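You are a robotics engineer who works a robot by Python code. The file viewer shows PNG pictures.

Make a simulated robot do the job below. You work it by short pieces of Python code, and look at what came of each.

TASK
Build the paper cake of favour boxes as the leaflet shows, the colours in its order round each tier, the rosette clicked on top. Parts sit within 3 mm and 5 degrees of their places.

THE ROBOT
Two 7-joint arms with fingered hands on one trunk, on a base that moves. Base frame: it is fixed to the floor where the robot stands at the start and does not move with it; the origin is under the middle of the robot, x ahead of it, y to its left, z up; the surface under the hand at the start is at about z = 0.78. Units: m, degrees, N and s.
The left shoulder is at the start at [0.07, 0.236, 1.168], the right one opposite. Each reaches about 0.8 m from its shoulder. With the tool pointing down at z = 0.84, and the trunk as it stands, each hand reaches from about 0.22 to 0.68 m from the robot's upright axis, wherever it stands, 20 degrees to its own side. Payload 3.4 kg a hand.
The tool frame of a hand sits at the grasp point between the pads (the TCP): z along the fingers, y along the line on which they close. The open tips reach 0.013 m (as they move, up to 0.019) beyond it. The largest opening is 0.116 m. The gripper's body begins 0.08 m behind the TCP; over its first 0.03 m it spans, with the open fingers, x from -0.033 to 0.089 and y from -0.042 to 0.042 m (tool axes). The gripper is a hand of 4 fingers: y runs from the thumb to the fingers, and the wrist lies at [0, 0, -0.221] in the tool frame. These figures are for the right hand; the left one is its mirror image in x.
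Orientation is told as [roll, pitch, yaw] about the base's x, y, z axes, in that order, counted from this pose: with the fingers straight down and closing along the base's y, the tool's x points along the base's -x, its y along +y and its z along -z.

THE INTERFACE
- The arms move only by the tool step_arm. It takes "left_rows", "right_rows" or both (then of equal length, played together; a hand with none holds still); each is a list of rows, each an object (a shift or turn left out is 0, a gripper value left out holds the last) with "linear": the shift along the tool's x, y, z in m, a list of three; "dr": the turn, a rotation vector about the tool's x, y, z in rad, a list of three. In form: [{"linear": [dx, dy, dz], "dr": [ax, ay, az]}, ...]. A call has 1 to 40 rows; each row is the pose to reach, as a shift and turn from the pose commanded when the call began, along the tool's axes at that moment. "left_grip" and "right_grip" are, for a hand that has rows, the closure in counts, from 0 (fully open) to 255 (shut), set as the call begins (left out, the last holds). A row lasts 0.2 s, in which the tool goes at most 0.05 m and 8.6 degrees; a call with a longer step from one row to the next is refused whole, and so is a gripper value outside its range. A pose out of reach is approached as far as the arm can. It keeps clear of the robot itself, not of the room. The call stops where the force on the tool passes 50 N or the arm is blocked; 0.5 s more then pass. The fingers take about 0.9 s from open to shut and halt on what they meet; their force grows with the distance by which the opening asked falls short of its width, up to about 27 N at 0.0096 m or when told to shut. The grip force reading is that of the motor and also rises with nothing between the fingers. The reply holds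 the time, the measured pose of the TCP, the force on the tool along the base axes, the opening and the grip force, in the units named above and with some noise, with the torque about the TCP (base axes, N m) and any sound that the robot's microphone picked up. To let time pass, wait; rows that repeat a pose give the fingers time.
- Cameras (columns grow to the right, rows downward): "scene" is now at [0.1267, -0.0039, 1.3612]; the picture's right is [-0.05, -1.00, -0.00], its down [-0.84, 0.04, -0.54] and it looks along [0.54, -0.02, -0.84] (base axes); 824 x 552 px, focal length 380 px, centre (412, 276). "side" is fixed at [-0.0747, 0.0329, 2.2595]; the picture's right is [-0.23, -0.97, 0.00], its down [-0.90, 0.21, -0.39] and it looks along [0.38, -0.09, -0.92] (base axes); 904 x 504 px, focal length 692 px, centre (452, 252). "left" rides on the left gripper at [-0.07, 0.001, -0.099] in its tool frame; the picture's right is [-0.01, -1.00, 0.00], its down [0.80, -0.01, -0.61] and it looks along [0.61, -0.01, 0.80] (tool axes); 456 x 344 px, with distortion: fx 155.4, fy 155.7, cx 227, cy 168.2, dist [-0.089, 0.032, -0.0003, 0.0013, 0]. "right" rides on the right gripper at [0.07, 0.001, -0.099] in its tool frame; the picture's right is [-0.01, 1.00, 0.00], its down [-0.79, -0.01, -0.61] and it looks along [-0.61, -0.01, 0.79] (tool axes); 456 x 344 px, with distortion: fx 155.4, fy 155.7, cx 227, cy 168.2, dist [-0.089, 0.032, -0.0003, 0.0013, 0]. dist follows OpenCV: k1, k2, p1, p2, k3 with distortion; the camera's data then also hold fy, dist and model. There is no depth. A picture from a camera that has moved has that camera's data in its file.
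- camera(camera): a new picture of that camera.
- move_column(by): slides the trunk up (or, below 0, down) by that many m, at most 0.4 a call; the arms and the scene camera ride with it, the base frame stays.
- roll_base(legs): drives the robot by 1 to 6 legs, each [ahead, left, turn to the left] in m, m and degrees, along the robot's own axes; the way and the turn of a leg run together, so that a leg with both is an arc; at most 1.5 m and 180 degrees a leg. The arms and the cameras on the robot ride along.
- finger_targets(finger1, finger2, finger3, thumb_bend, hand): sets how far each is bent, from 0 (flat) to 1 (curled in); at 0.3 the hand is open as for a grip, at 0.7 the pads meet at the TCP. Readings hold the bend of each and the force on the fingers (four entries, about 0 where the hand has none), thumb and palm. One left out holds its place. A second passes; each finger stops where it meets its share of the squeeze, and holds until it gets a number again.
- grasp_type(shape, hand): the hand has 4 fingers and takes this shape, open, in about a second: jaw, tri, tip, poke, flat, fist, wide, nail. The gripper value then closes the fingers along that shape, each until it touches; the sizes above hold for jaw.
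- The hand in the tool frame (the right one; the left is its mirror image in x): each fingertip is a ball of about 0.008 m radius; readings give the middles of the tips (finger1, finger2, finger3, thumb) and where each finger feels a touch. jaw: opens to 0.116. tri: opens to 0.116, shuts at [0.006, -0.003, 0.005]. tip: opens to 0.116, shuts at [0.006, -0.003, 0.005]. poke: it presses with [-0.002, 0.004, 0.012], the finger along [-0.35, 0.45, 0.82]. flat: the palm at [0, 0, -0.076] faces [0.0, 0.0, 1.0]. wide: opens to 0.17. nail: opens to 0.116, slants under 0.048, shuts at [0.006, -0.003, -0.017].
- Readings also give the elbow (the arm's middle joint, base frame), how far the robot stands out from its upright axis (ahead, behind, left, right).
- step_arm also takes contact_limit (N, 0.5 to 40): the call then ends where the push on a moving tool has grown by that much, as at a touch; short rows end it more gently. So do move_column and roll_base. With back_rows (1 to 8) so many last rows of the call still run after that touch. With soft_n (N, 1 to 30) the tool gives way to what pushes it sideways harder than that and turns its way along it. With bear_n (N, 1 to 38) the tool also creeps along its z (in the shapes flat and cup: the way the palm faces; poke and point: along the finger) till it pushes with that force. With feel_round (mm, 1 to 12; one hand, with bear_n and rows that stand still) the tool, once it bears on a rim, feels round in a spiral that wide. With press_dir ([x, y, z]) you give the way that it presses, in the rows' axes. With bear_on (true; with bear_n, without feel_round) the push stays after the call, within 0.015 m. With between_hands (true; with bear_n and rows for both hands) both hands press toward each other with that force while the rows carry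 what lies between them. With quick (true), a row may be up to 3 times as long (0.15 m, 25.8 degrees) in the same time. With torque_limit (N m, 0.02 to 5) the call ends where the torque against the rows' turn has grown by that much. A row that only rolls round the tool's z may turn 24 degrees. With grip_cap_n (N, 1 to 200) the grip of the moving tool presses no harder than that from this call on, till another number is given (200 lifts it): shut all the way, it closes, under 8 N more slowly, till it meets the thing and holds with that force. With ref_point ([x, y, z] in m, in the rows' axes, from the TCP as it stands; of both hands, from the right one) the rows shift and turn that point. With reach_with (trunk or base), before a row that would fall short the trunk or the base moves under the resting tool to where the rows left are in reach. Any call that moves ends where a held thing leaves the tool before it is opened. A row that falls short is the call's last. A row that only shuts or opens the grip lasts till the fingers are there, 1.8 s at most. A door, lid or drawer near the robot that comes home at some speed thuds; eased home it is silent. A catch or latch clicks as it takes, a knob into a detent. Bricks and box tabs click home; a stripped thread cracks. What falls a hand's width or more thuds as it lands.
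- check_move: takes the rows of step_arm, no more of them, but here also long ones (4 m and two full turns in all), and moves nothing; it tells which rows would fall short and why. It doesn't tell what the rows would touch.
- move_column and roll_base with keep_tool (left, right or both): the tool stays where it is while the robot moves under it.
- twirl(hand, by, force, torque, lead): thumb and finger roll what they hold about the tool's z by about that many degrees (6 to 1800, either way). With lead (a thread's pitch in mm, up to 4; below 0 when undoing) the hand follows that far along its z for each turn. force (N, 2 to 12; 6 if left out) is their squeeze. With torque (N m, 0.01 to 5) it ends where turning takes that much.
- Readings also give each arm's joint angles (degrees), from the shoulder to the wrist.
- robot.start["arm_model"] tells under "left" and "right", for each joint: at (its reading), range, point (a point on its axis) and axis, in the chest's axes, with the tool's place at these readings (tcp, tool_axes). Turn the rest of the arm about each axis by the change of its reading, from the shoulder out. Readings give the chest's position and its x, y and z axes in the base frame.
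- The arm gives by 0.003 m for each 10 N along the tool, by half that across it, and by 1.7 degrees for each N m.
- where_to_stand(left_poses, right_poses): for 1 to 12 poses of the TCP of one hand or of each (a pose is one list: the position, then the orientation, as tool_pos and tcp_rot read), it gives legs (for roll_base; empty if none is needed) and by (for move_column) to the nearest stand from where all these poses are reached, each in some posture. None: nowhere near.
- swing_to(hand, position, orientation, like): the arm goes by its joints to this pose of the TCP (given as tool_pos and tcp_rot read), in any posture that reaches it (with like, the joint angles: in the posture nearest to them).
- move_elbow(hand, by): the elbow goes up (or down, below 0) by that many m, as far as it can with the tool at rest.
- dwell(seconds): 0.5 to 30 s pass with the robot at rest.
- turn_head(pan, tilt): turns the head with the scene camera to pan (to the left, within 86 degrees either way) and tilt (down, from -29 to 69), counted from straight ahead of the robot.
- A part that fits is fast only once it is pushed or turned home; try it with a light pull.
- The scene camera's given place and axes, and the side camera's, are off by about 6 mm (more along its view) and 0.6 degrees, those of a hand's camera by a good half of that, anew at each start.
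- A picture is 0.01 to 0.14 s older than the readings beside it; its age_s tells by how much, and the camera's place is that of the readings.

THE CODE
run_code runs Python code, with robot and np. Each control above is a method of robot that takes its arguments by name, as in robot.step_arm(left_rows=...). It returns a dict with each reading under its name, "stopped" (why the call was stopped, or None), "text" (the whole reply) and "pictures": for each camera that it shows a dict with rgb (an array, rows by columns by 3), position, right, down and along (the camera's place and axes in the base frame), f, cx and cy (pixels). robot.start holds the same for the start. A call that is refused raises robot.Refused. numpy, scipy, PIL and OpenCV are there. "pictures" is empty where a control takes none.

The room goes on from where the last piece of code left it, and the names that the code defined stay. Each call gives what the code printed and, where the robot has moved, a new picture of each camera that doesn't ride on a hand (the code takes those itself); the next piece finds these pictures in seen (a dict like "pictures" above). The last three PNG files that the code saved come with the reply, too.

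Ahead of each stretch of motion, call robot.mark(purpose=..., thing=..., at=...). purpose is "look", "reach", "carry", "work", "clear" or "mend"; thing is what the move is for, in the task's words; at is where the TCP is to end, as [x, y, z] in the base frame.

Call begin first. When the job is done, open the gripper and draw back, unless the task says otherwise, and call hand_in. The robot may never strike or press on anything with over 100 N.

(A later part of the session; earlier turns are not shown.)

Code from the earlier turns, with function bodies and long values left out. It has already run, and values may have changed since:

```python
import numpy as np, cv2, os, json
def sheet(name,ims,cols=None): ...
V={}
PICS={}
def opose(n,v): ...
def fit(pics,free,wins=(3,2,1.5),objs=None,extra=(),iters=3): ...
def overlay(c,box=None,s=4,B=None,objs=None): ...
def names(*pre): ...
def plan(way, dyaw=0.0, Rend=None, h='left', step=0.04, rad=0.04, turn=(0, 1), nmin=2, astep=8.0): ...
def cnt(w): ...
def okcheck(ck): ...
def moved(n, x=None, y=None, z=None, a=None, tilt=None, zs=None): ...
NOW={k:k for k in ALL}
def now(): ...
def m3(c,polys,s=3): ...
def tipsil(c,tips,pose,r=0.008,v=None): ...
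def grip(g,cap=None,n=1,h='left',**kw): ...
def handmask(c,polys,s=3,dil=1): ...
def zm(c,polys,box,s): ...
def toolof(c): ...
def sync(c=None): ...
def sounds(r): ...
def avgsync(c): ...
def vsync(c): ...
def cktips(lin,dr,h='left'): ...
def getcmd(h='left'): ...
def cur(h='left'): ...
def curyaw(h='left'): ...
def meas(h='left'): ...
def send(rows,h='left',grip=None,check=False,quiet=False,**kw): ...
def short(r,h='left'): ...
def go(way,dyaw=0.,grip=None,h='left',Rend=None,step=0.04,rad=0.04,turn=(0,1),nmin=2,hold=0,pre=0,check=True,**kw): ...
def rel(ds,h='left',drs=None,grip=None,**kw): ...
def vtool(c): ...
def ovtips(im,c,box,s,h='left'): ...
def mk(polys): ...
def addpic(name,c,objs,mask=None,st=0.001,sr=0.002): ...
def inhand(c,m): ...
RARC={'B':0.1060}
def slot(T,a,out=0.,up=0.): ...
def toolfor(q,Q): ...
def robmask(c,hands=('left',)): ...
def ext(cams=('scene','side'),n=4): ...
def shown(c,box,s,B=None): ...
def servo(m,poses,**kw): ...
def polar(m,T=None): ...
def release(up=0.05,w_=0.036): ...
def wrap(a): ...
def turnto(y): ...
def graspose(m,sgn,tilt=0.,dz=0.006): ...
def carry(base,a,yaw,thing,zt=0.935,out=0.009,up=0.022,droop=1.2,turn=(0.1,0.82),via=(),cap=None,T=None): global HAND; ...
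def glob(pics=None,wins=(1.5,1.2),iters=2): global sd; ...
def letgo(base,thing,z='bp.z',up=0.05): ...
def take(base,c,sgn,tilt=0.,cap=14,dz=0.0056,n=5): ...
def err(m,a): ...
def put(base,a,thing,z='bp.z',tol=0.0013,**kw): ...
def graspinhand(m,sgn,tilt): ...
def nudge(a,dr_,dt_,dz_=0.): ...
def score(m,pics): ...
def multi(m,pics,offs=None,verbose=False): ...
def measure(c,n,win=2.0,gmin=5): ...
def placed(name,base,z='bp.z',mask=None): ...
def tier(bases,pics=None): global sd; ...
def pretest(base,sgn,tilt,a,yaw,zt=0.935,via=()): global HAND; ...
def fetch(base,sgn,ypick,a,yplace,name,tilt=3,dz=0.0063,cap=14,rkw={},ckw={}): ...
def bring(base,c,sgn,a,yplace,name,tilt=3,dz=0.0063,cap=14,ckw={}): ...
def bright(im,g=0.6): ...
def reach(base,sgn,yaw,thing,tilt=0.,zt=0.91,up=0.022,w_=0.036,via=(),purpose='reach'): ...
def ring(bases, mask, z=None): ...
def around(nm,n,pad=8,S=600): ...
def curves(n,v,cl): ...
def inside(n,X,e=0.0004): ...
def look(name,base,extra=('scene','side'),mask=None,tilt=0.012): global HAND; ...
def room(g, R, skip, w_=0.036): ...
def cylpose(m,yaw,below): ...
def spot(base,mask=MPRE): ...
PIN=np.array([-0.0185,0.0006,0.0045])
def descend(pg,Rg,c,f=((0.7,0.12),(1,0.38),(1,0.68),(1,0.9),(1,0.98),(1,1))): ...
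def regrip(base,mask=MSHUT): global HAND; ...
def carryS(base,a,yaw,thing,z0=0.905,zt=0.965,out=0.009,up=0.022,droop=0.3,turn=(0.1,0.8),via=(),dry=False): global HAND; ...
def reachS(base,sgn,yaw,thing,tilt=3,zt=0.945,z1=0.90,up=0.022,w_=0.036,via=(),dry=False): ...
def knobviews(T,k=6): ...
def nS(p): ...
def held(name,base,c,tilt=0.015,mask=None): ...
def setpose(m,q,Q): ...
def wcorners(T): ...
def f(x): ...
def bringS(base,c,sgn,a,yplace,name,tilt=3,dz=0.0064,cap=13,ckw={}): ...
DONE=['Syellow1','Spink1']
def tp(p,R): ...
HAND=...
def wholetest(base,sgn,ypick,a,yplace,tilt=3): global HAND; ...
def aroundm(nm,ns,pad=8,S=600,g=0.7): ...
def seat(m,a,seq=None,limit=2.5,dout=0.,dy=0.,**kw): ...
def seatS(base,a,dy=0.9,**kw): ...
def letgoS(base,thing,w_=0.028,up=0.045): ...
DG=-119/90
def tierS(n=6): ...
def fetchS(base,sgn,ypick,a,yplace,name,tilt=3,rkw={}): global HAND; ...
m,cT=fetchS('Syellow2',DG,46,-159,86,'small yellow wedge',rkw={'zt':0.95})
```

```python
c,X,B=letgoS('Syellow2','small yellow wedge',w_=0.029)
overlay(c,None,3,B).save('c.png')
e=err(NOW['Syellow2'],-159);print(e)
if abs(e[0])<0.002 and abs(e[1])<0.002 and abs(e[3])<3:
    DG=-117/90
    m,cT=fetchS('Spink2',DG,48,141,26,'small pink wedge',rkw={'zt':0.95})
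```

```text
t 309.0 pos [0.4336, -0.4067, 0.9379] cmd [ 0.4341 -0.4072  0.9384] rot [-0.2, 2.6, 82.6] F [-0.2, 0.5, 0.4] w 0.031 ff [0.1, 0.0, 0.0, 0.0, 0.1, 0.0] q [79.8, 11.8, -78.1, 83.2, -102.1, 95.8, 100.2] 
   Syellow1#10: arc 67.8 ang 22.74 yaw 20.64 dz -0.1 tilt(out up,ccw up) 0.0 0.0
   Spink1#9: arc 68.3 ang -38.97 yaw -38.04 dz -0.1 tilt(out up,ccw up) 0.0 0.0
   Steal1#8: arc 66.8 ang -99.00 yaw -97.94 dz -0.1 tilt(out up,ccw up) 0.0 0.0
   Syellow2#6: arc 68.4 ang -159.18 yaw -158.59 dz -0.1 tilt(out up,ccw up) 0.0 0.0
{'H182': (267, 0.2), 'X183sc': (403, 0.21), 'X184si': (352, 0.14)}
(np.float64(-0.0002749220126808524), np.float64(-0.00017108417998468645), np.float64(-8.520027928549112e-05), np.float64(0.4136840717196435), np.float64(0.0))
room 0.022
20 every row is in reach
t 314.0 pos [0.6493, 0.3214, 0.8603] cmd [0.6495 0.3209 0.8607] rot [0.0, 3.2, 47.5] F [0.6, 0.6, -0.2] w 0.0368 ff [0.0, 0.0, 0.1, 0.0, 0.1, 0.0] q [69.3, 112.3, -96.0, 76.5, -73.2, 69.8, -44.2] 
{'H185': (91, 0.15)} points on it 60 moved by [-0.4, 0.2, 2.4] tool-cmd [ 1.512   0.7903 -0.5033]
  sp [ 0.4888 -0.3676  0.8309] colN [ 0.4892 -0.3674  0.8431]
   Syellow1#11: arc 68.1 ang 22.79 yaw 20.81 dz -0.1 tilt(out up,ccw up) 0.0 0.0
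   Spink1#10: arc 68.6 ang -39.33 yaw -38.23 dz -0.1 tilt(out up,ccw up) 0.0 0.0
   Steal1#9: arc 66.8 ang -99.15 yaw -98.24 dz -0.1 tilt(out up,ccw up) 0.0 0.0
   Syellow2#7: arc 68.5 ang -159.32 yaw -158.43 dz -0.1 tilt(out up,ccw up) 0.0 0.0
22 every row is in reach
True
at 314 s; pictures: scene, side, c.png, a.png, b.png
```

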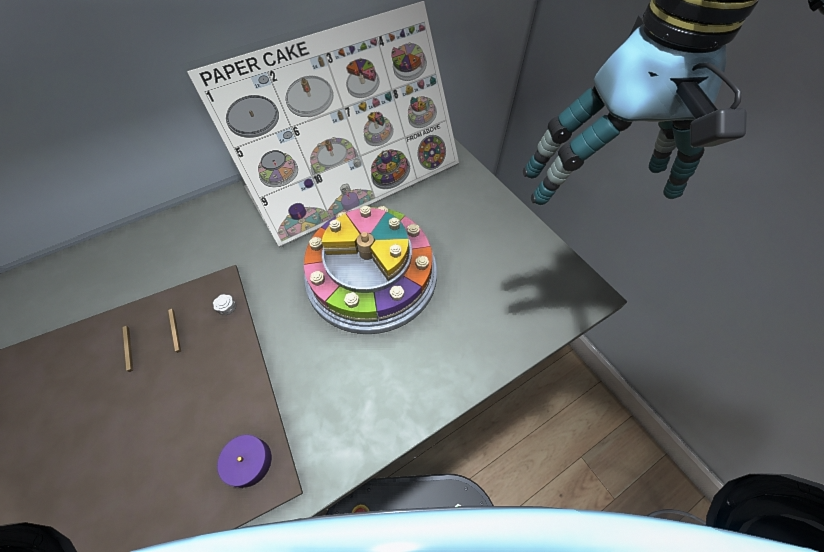

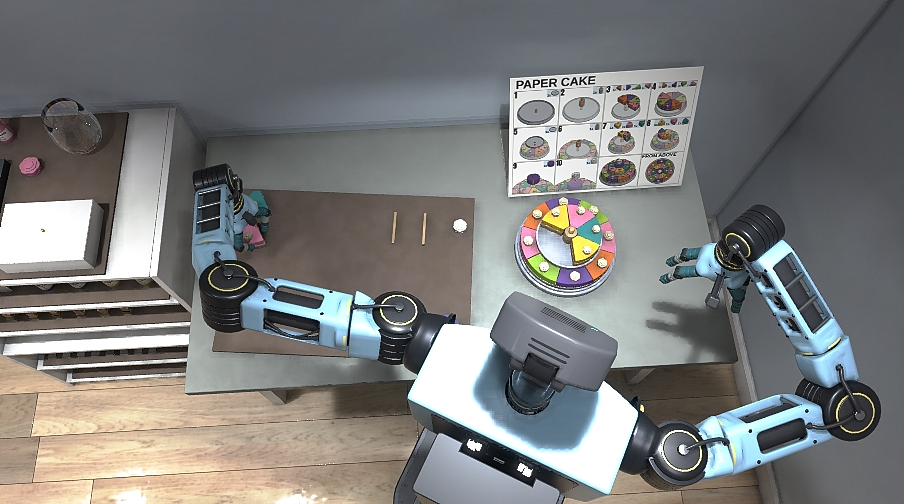

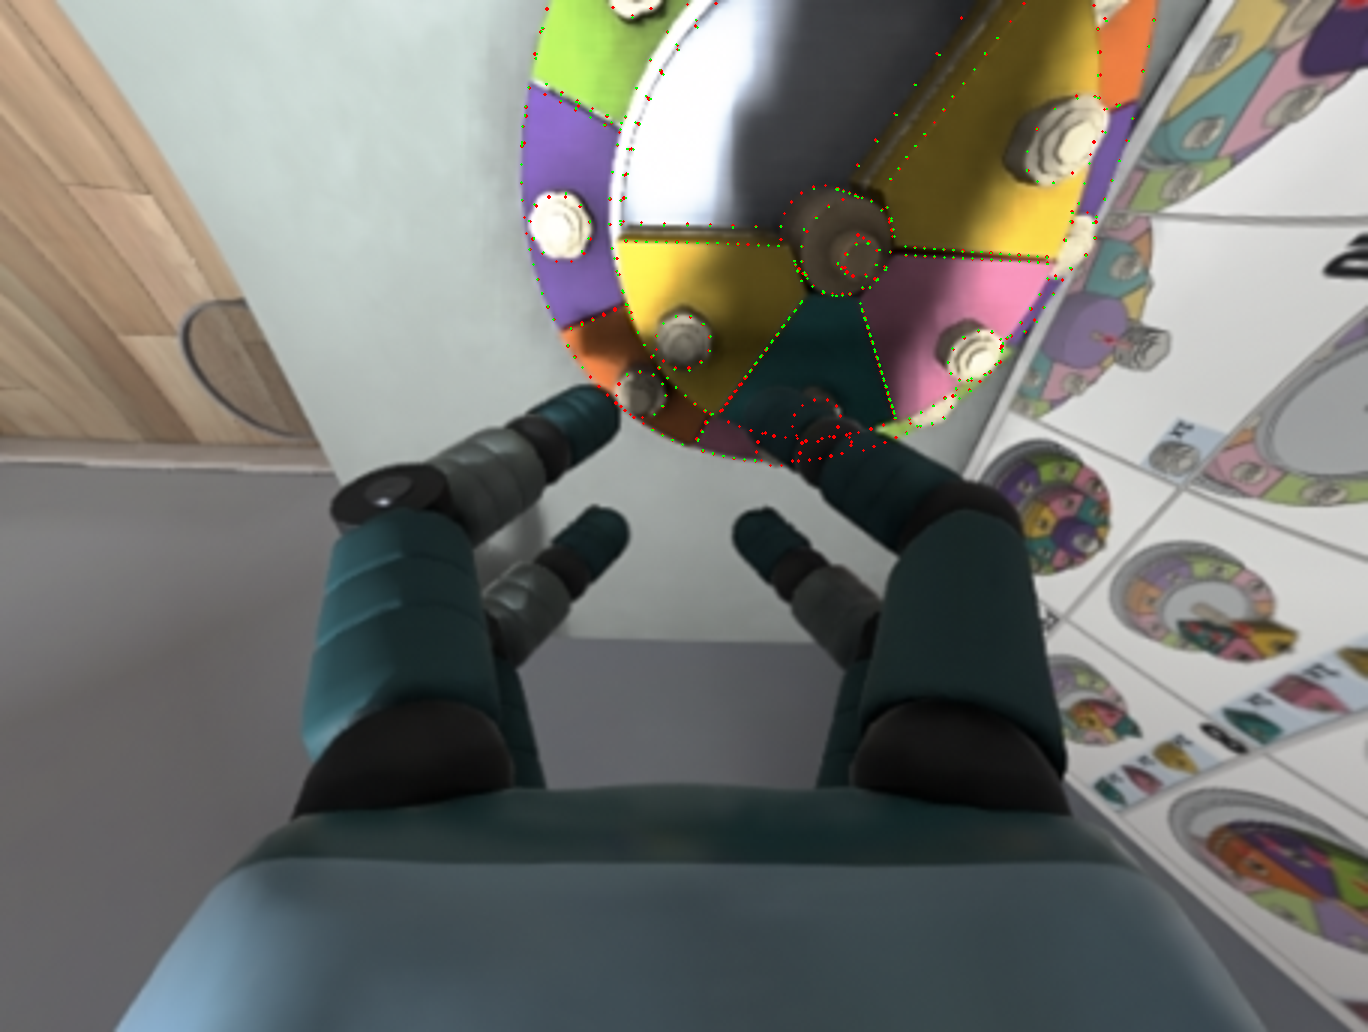

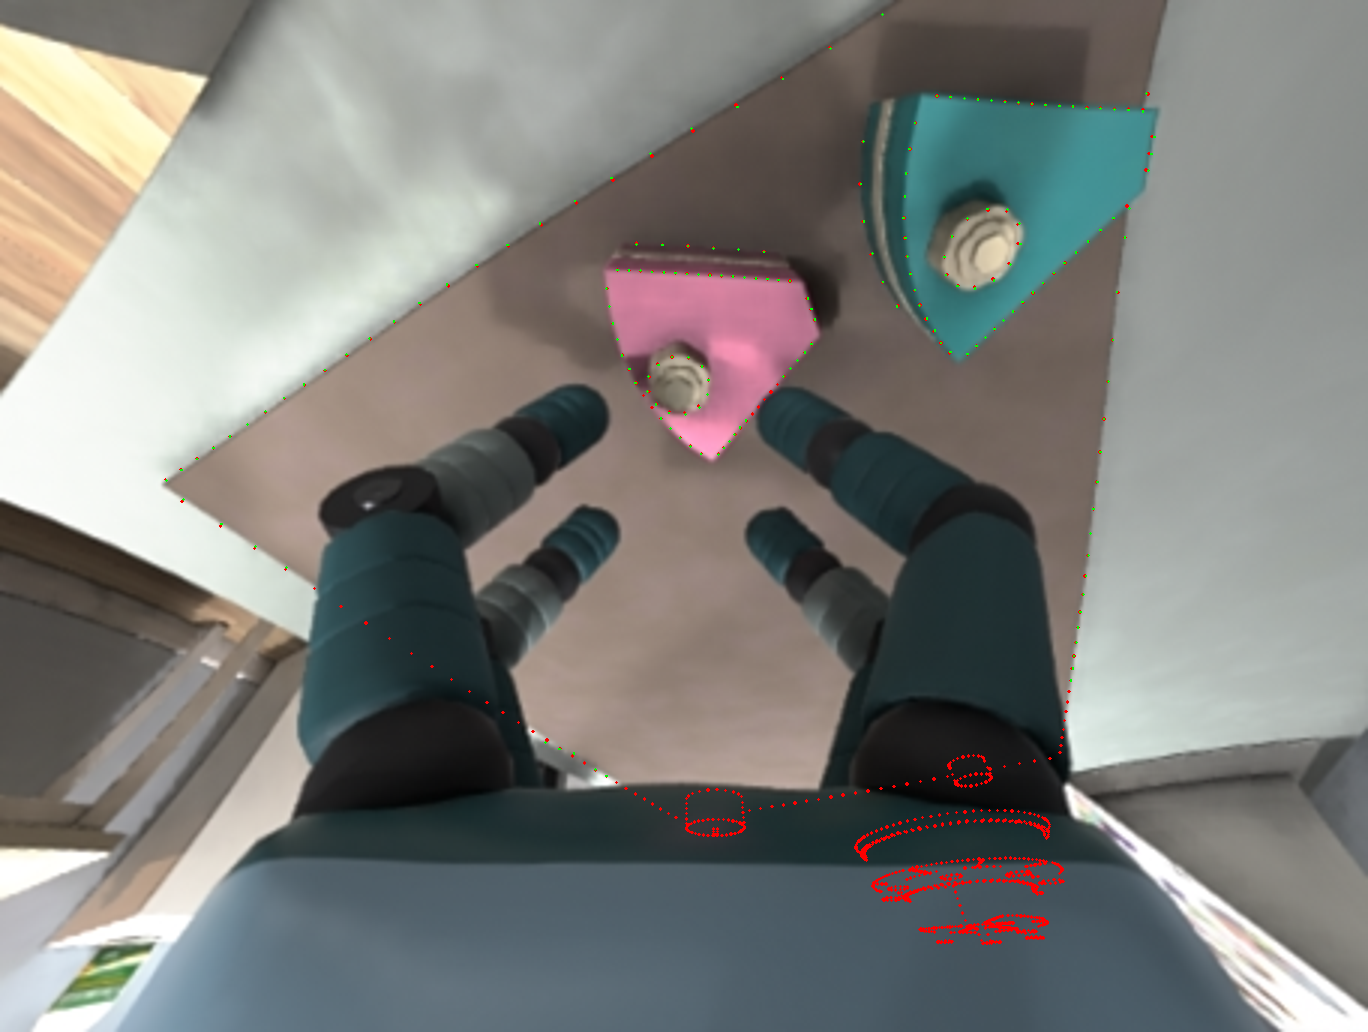

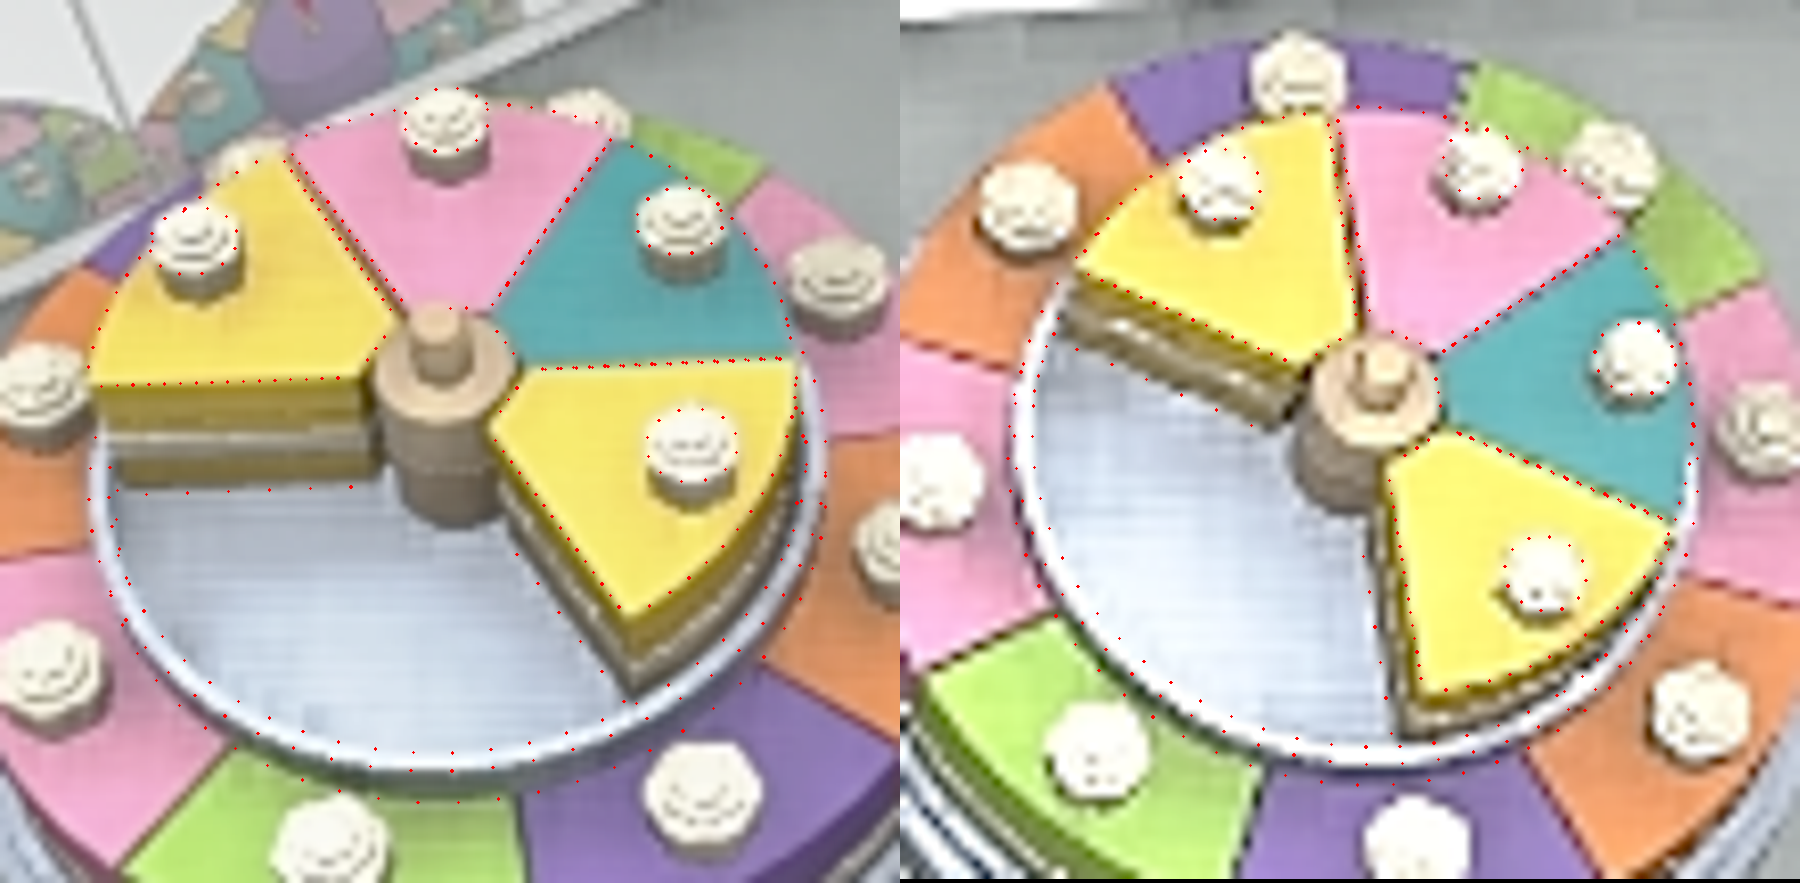

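```python
m=bringS('Spink2',cT,DG,141,26,'small pink wedge')
```

```text
t 315.5 pos [0.6483, 0.3205, 0.8391] cmd [0.6476 0.3203 0.8397] rot [0.1, 2.8, 47.6] F [-0.8, 0.5, 1.1] w 0.0368 ff [0.0, 0.1, 0.0, 0.0, 0.0, 0.0] q [68.7, 111.1, -99.2, 76.4, -72.3, 65.8, -44.1] 
t 318.2 pos [0.6482, 0.3207, 0.8392] cmd [0.6476 0.3203 0.8397] rot [0.1, 2.8, 47.6] F [0.3, -0.1, -1.0] w 0.0096 ff [10.8, 0.1, 0.0, 0.1, 11.0, 0.0] q [68.7, 111.2, -99.2, 76.5, -72.3, 65.8, -44.1] 
  touch [[-0.0204, 0.0091, 0.004], None, None, [-0.0189, -0.0079, 0.0042]] 12.9 [[-0.0183, 0.0146, 0.0044], [0.0194, 0.0049, 0.0037], [0.0191, -0.0054, 0.0038], [-0.019, -0.0127, 0.0041]]
{'H188': (86, 0.23)} shifted [0.6, 0.2, -26.4] in hand [-0.0217  0.0007  0.0501] [   2.3596    1.0483 -115.5618]
t 324.1 pos [0.4222, -0.3359, 0.9168] cmd [ 0.4216 -0.336   0.916 ] rot [-0.4, 2.7, 25.6] F [0.9, 0.1, -0.6] w 0.0085 ff [4.1, 0.0, 0.1, 0.1, 4.2, 0.0] q [74.2, 24.9, -77.3, 102.4, -101.6, 96.3, 48.9] 
{'H189': (243, 0.31), 'X190sc': (287, 0.24), 'X191si': (232, 0.18)} [34, 34, 34, 34, 34, 8] sd [0.2, 0.2, 0.3, 3.6, 4.8, 4.5]
  tool [ 0.4226 -0.3361  0.9164] in hand [-0.023   0.0006  0.0503] [   2.1763    0.8065 -118.7871]
   Spink2#3: arc 76.1 ang 139.52 yaw 144.27 dz 22.0 tilt(out up,ccw up) 0.1 0.3
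at 324 s; pictures: scene, side, a.png, b.png
```

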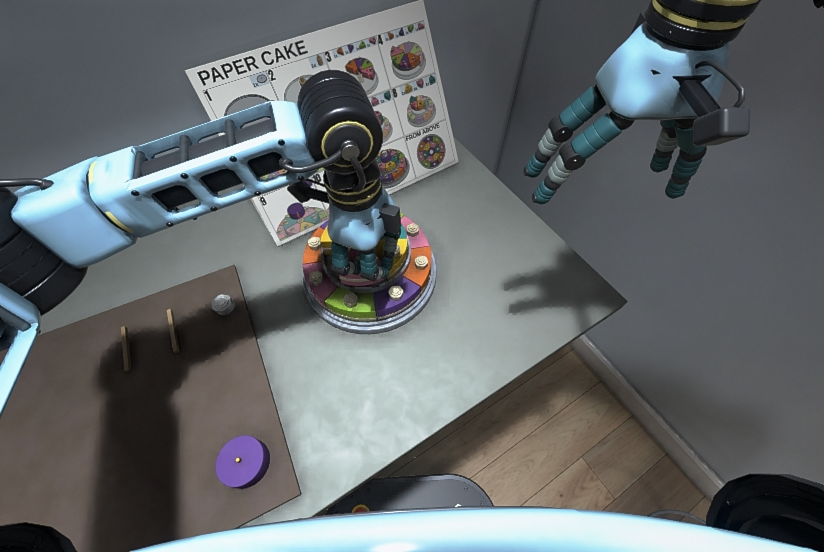

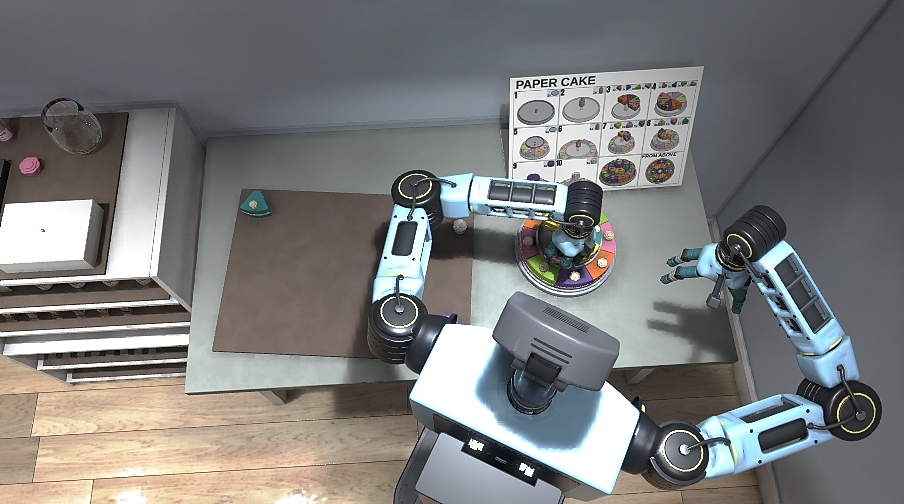

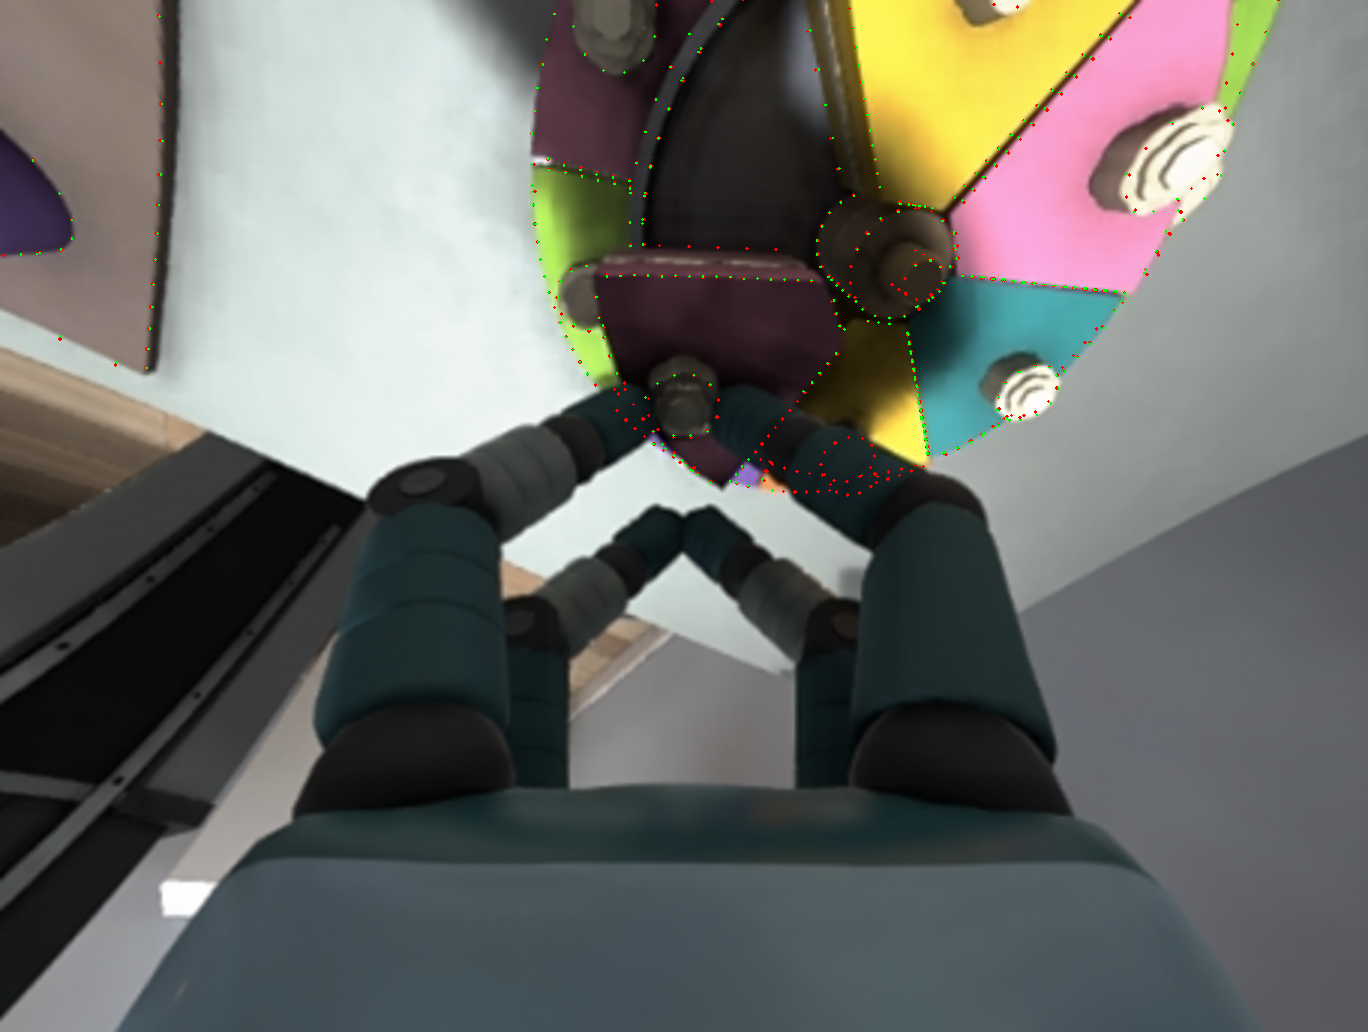

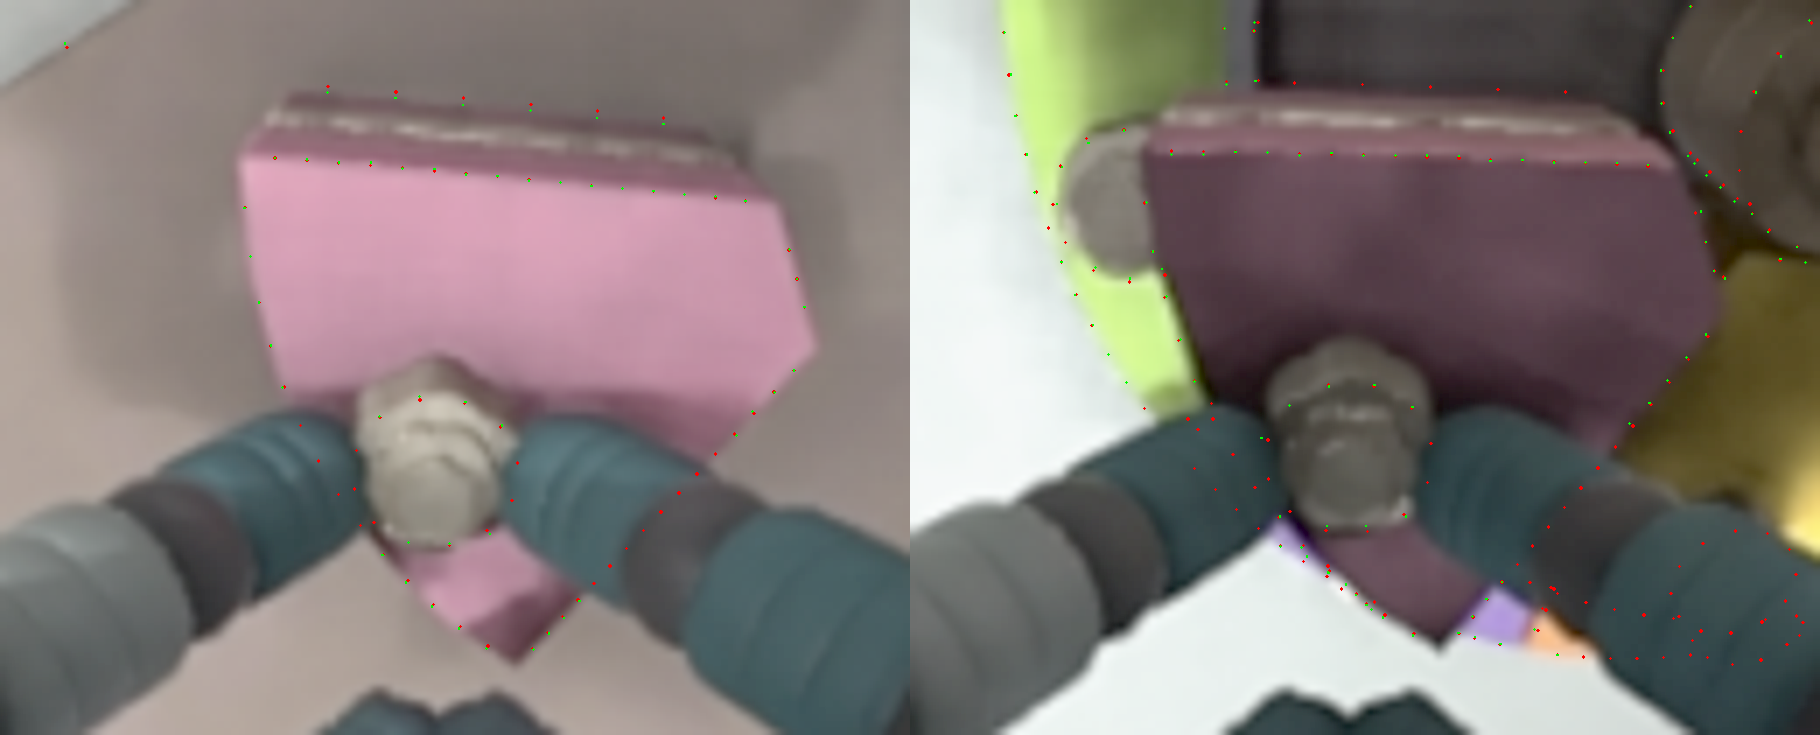

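```python
m,c,X,B=seatS('Spink2',141.2,dy=0.0)
```

```text
t 326.8 pos [0.4258, -0.3415, 0.8945] cmd [ 0.4255 -0.3411  0.8936] rot [-0.3, 2.6, 22.3] F [-0.8, -0.4, -0.4] w 0.0085 ff [4.2, 0.1, 0.1, 0.0, 4.2, 0.0] q [72.7, 24.1, -79.2, 99.7, -103.5, 93.9, 44.0] 
{'H192': (204, 0.33), 'X193sc': (269, 0.23), 'X194si': (216, 0.18)} [22, 10, 22, 22, 22, 11] sd [0.2, 0.2, 0.3, 5.1, 4.9, 4.7]
  tool [ 0.4264 -0.3413  0.8941] in hand [-0.0228  0.0002  0.0499] [   2.098     0.9048 -118.7905]
   Spink2#4: arc 68.5 ang 141.84 yaw 141.05 dz 0.2 tilt(out up,ccw up) 0.1 0.3
  err mm [-0.1889  0.4496  0.1773] (np.float64(-0.14572825696288305), np.float64(0.3198835906771097))
room [(0.026, np.float64(0.006)), (0.03, np.float64(0.006)), (0.036, np.float64(0.004))]
at 327 s; pictures: scene, side, a.png, b.png
```

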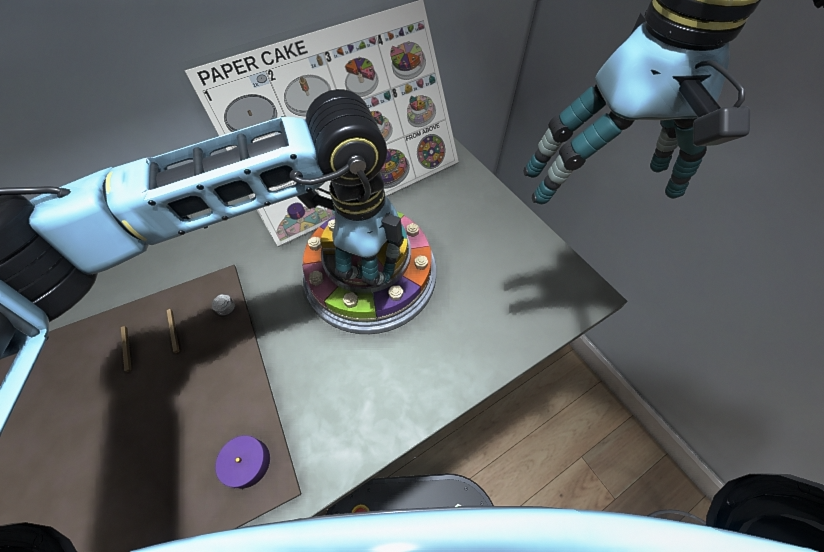

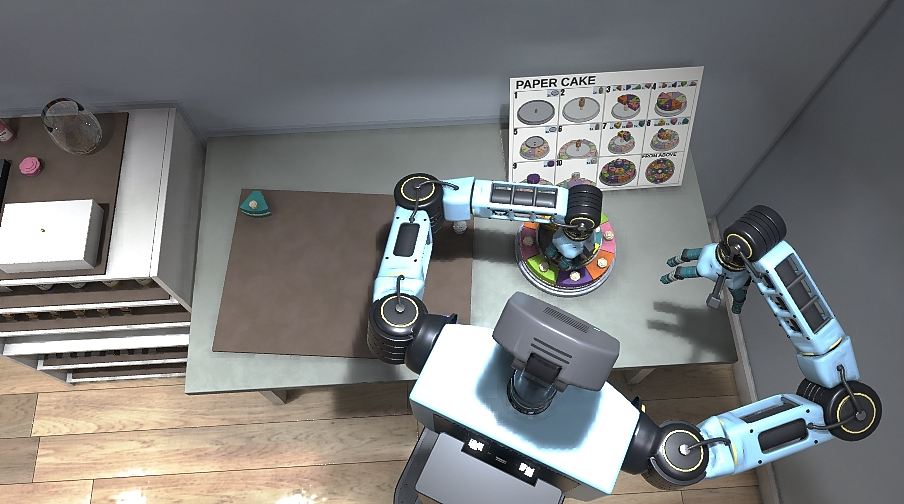

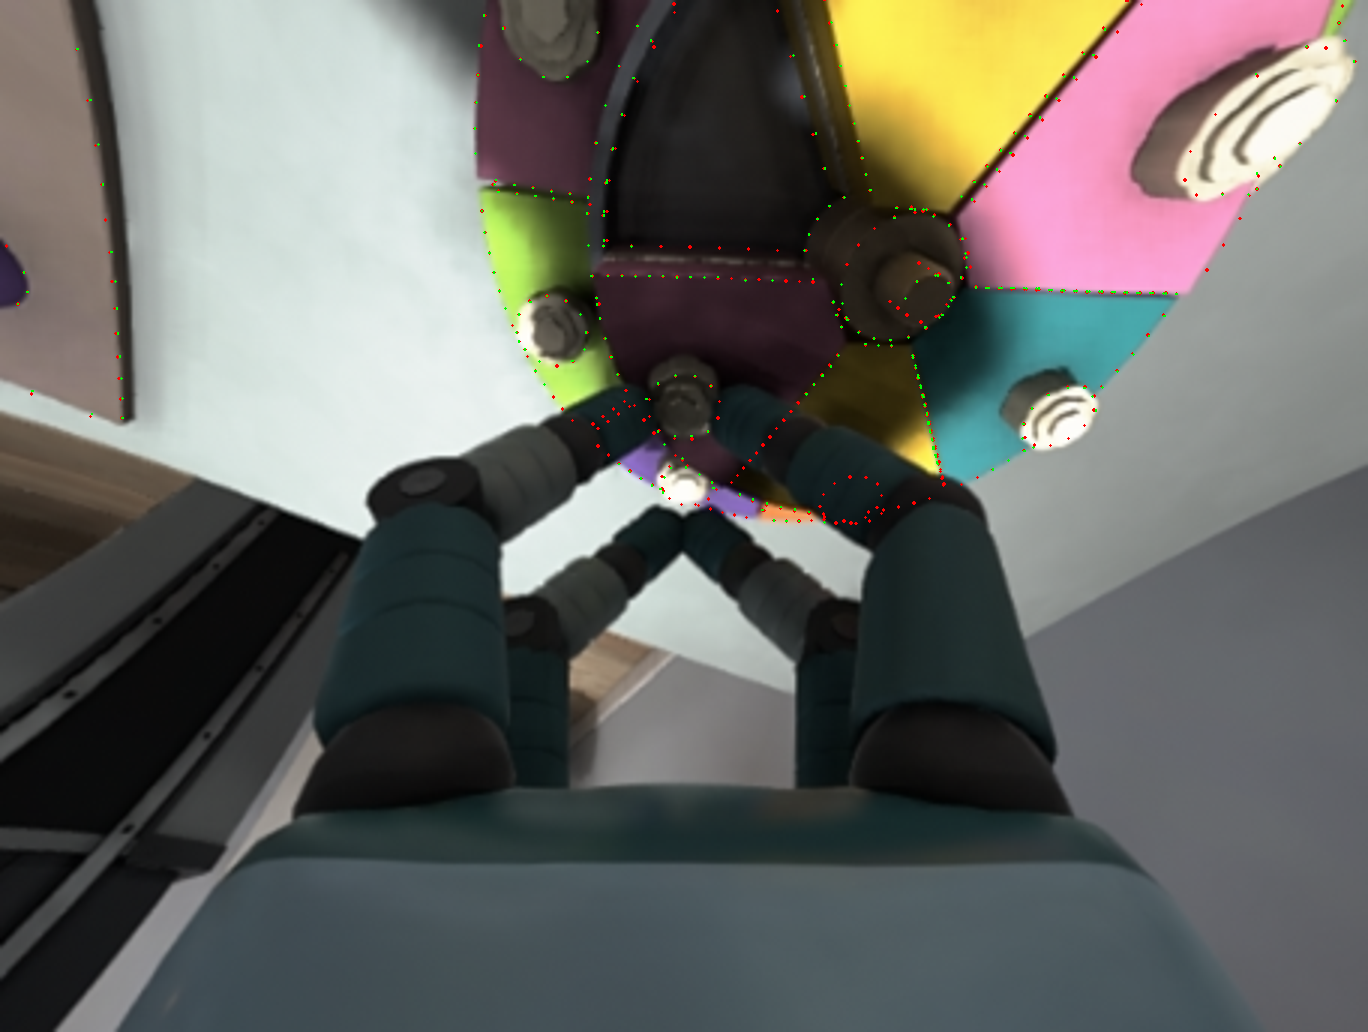

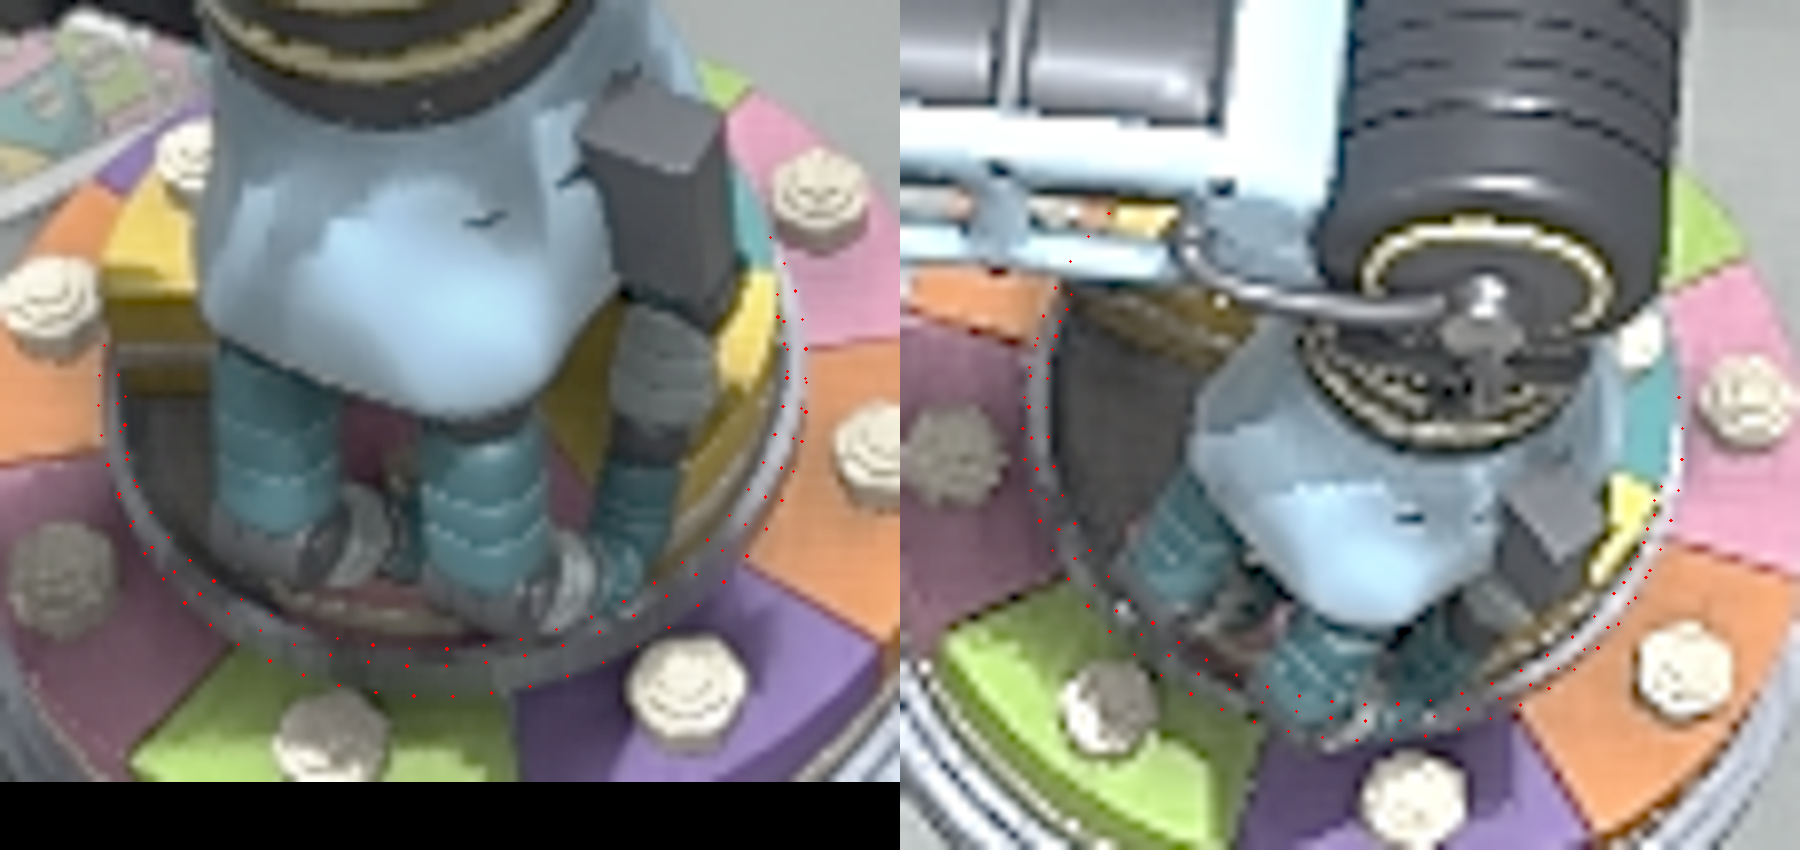

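```python
c,X,B=letgoS('Spink2','small pink wedge',w_=0.029)
overlay(c,None,3,B).save('c.png')
e=err(NOW['Spink2'],141);print(e)
if abs(e[0])<0.002 and abs(e[1])<0.002 and abs(e[3])<3:
    PIN=np.array([-0.0180,0.0006,0.0045])
    m,cT=fetchS('Steal2',DG,48,81,-34,'small teal wedge',rkw={'zt':0.95})
```

```text
t 329.5 pos [0.4259, -0.3413, 0.94] cmd [ 0.4255 -0.3411  0.9386] rot [-0.3, 2.6, 22.3] F [1.0, 0.1, -0.5] w 0.0291 ff [0.0, 0.1, 0.0, 0.0, 0.0, 0.1] q [76.6, 23.8, -75.8, 100.6, -99.2, 98.4, 45.1] 
   Syellow1#12: arc 68.2 ang 22.32 yaw 20.30 dz -0.1 tilt(out up,ccw up) 0.0 0.0
   Spink1#11: arc 68.2 ang -38.88 yaw -38.53 dz -0.1 tilt(out up,ccw up) 0.0 0.0
   Steal1#10: arc 66.7 ang -99.18 yaw -98.62 dz -0.1 tilt(out up,ccw up) 0.0 0.0
   Syellow2#8: arc 68.4 ang -159.30 yaw -159.24 dz -0.1 tilt(out up,ccw up) 0.0 0.0
   Spink2#6: arc 68.4 ang 140.23 yaw 139.84 dz -0.1 tilt(out up,ccw up) 0.0 0.0
{'H195': (312, 0.22), 'X196sc': (321, 0.25), 'X197si': (268, 0.2)}
(np.float64(-0.0003086124201727158), np.float64(-0.0007427540047471305), np.float64(-8.520027928549112e-05), np.float64(-1.1573623774309283), np.float64(0.0))
room 0.022
19 every row is in reach
t 334.0 pos [0.7283, 0.3019, 0.8595] cmd [0.7268 0.3    0.8607] rot [-0.1, 3.0, 47.4] F [-0.4, -0.5, 0.3] w 0.0367 ff [0.0, 0.0, 0.0, 0.1, 0.1, 0.0] q [58.5, 94.2, -82.2, 53.0, -71.2, 74.8, -48.6] 
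{'H198': (41, 0.13)} points on it 57 moved by [-0.8, -0.7, -2.5] tool-cmd [ 1.8237  1.1852 -0.4467]
  sp [ 0.4888 -0.3676  0.8309] colN [ 0.4895 -0.3676  0.8431]
   Syellow1#13: arc 68.1 ang 22.58 yaw 20.74 dz -0.1 tilt(out up,ccw up) 0.0 0.0
   Spink1#12: arc 68.7 ang -39.50 yaw -38.45 dz -0.1 tilt(out up,ccw up) 0.0 0.0
   Steal1#11: arc 66.8 ang -99.27 yaw -98.33 dz -0.1 tilt(out up,ccw up) 0.0 0.0
   Syellow2#9: arc 68.7 ang -159.01 yaw -158.71 dz -0.1 tilt(out up,ccw up) 0.0 0.0
   Spink2#7: arc 69.1 ang 140.52 yaw 140.86 dz -0.1 tilt(out up,ccw up) 0.0 0.0
21 every row is in reach
True
at 334 s; pictures: scene, side, c.png, a.png, b.png
```

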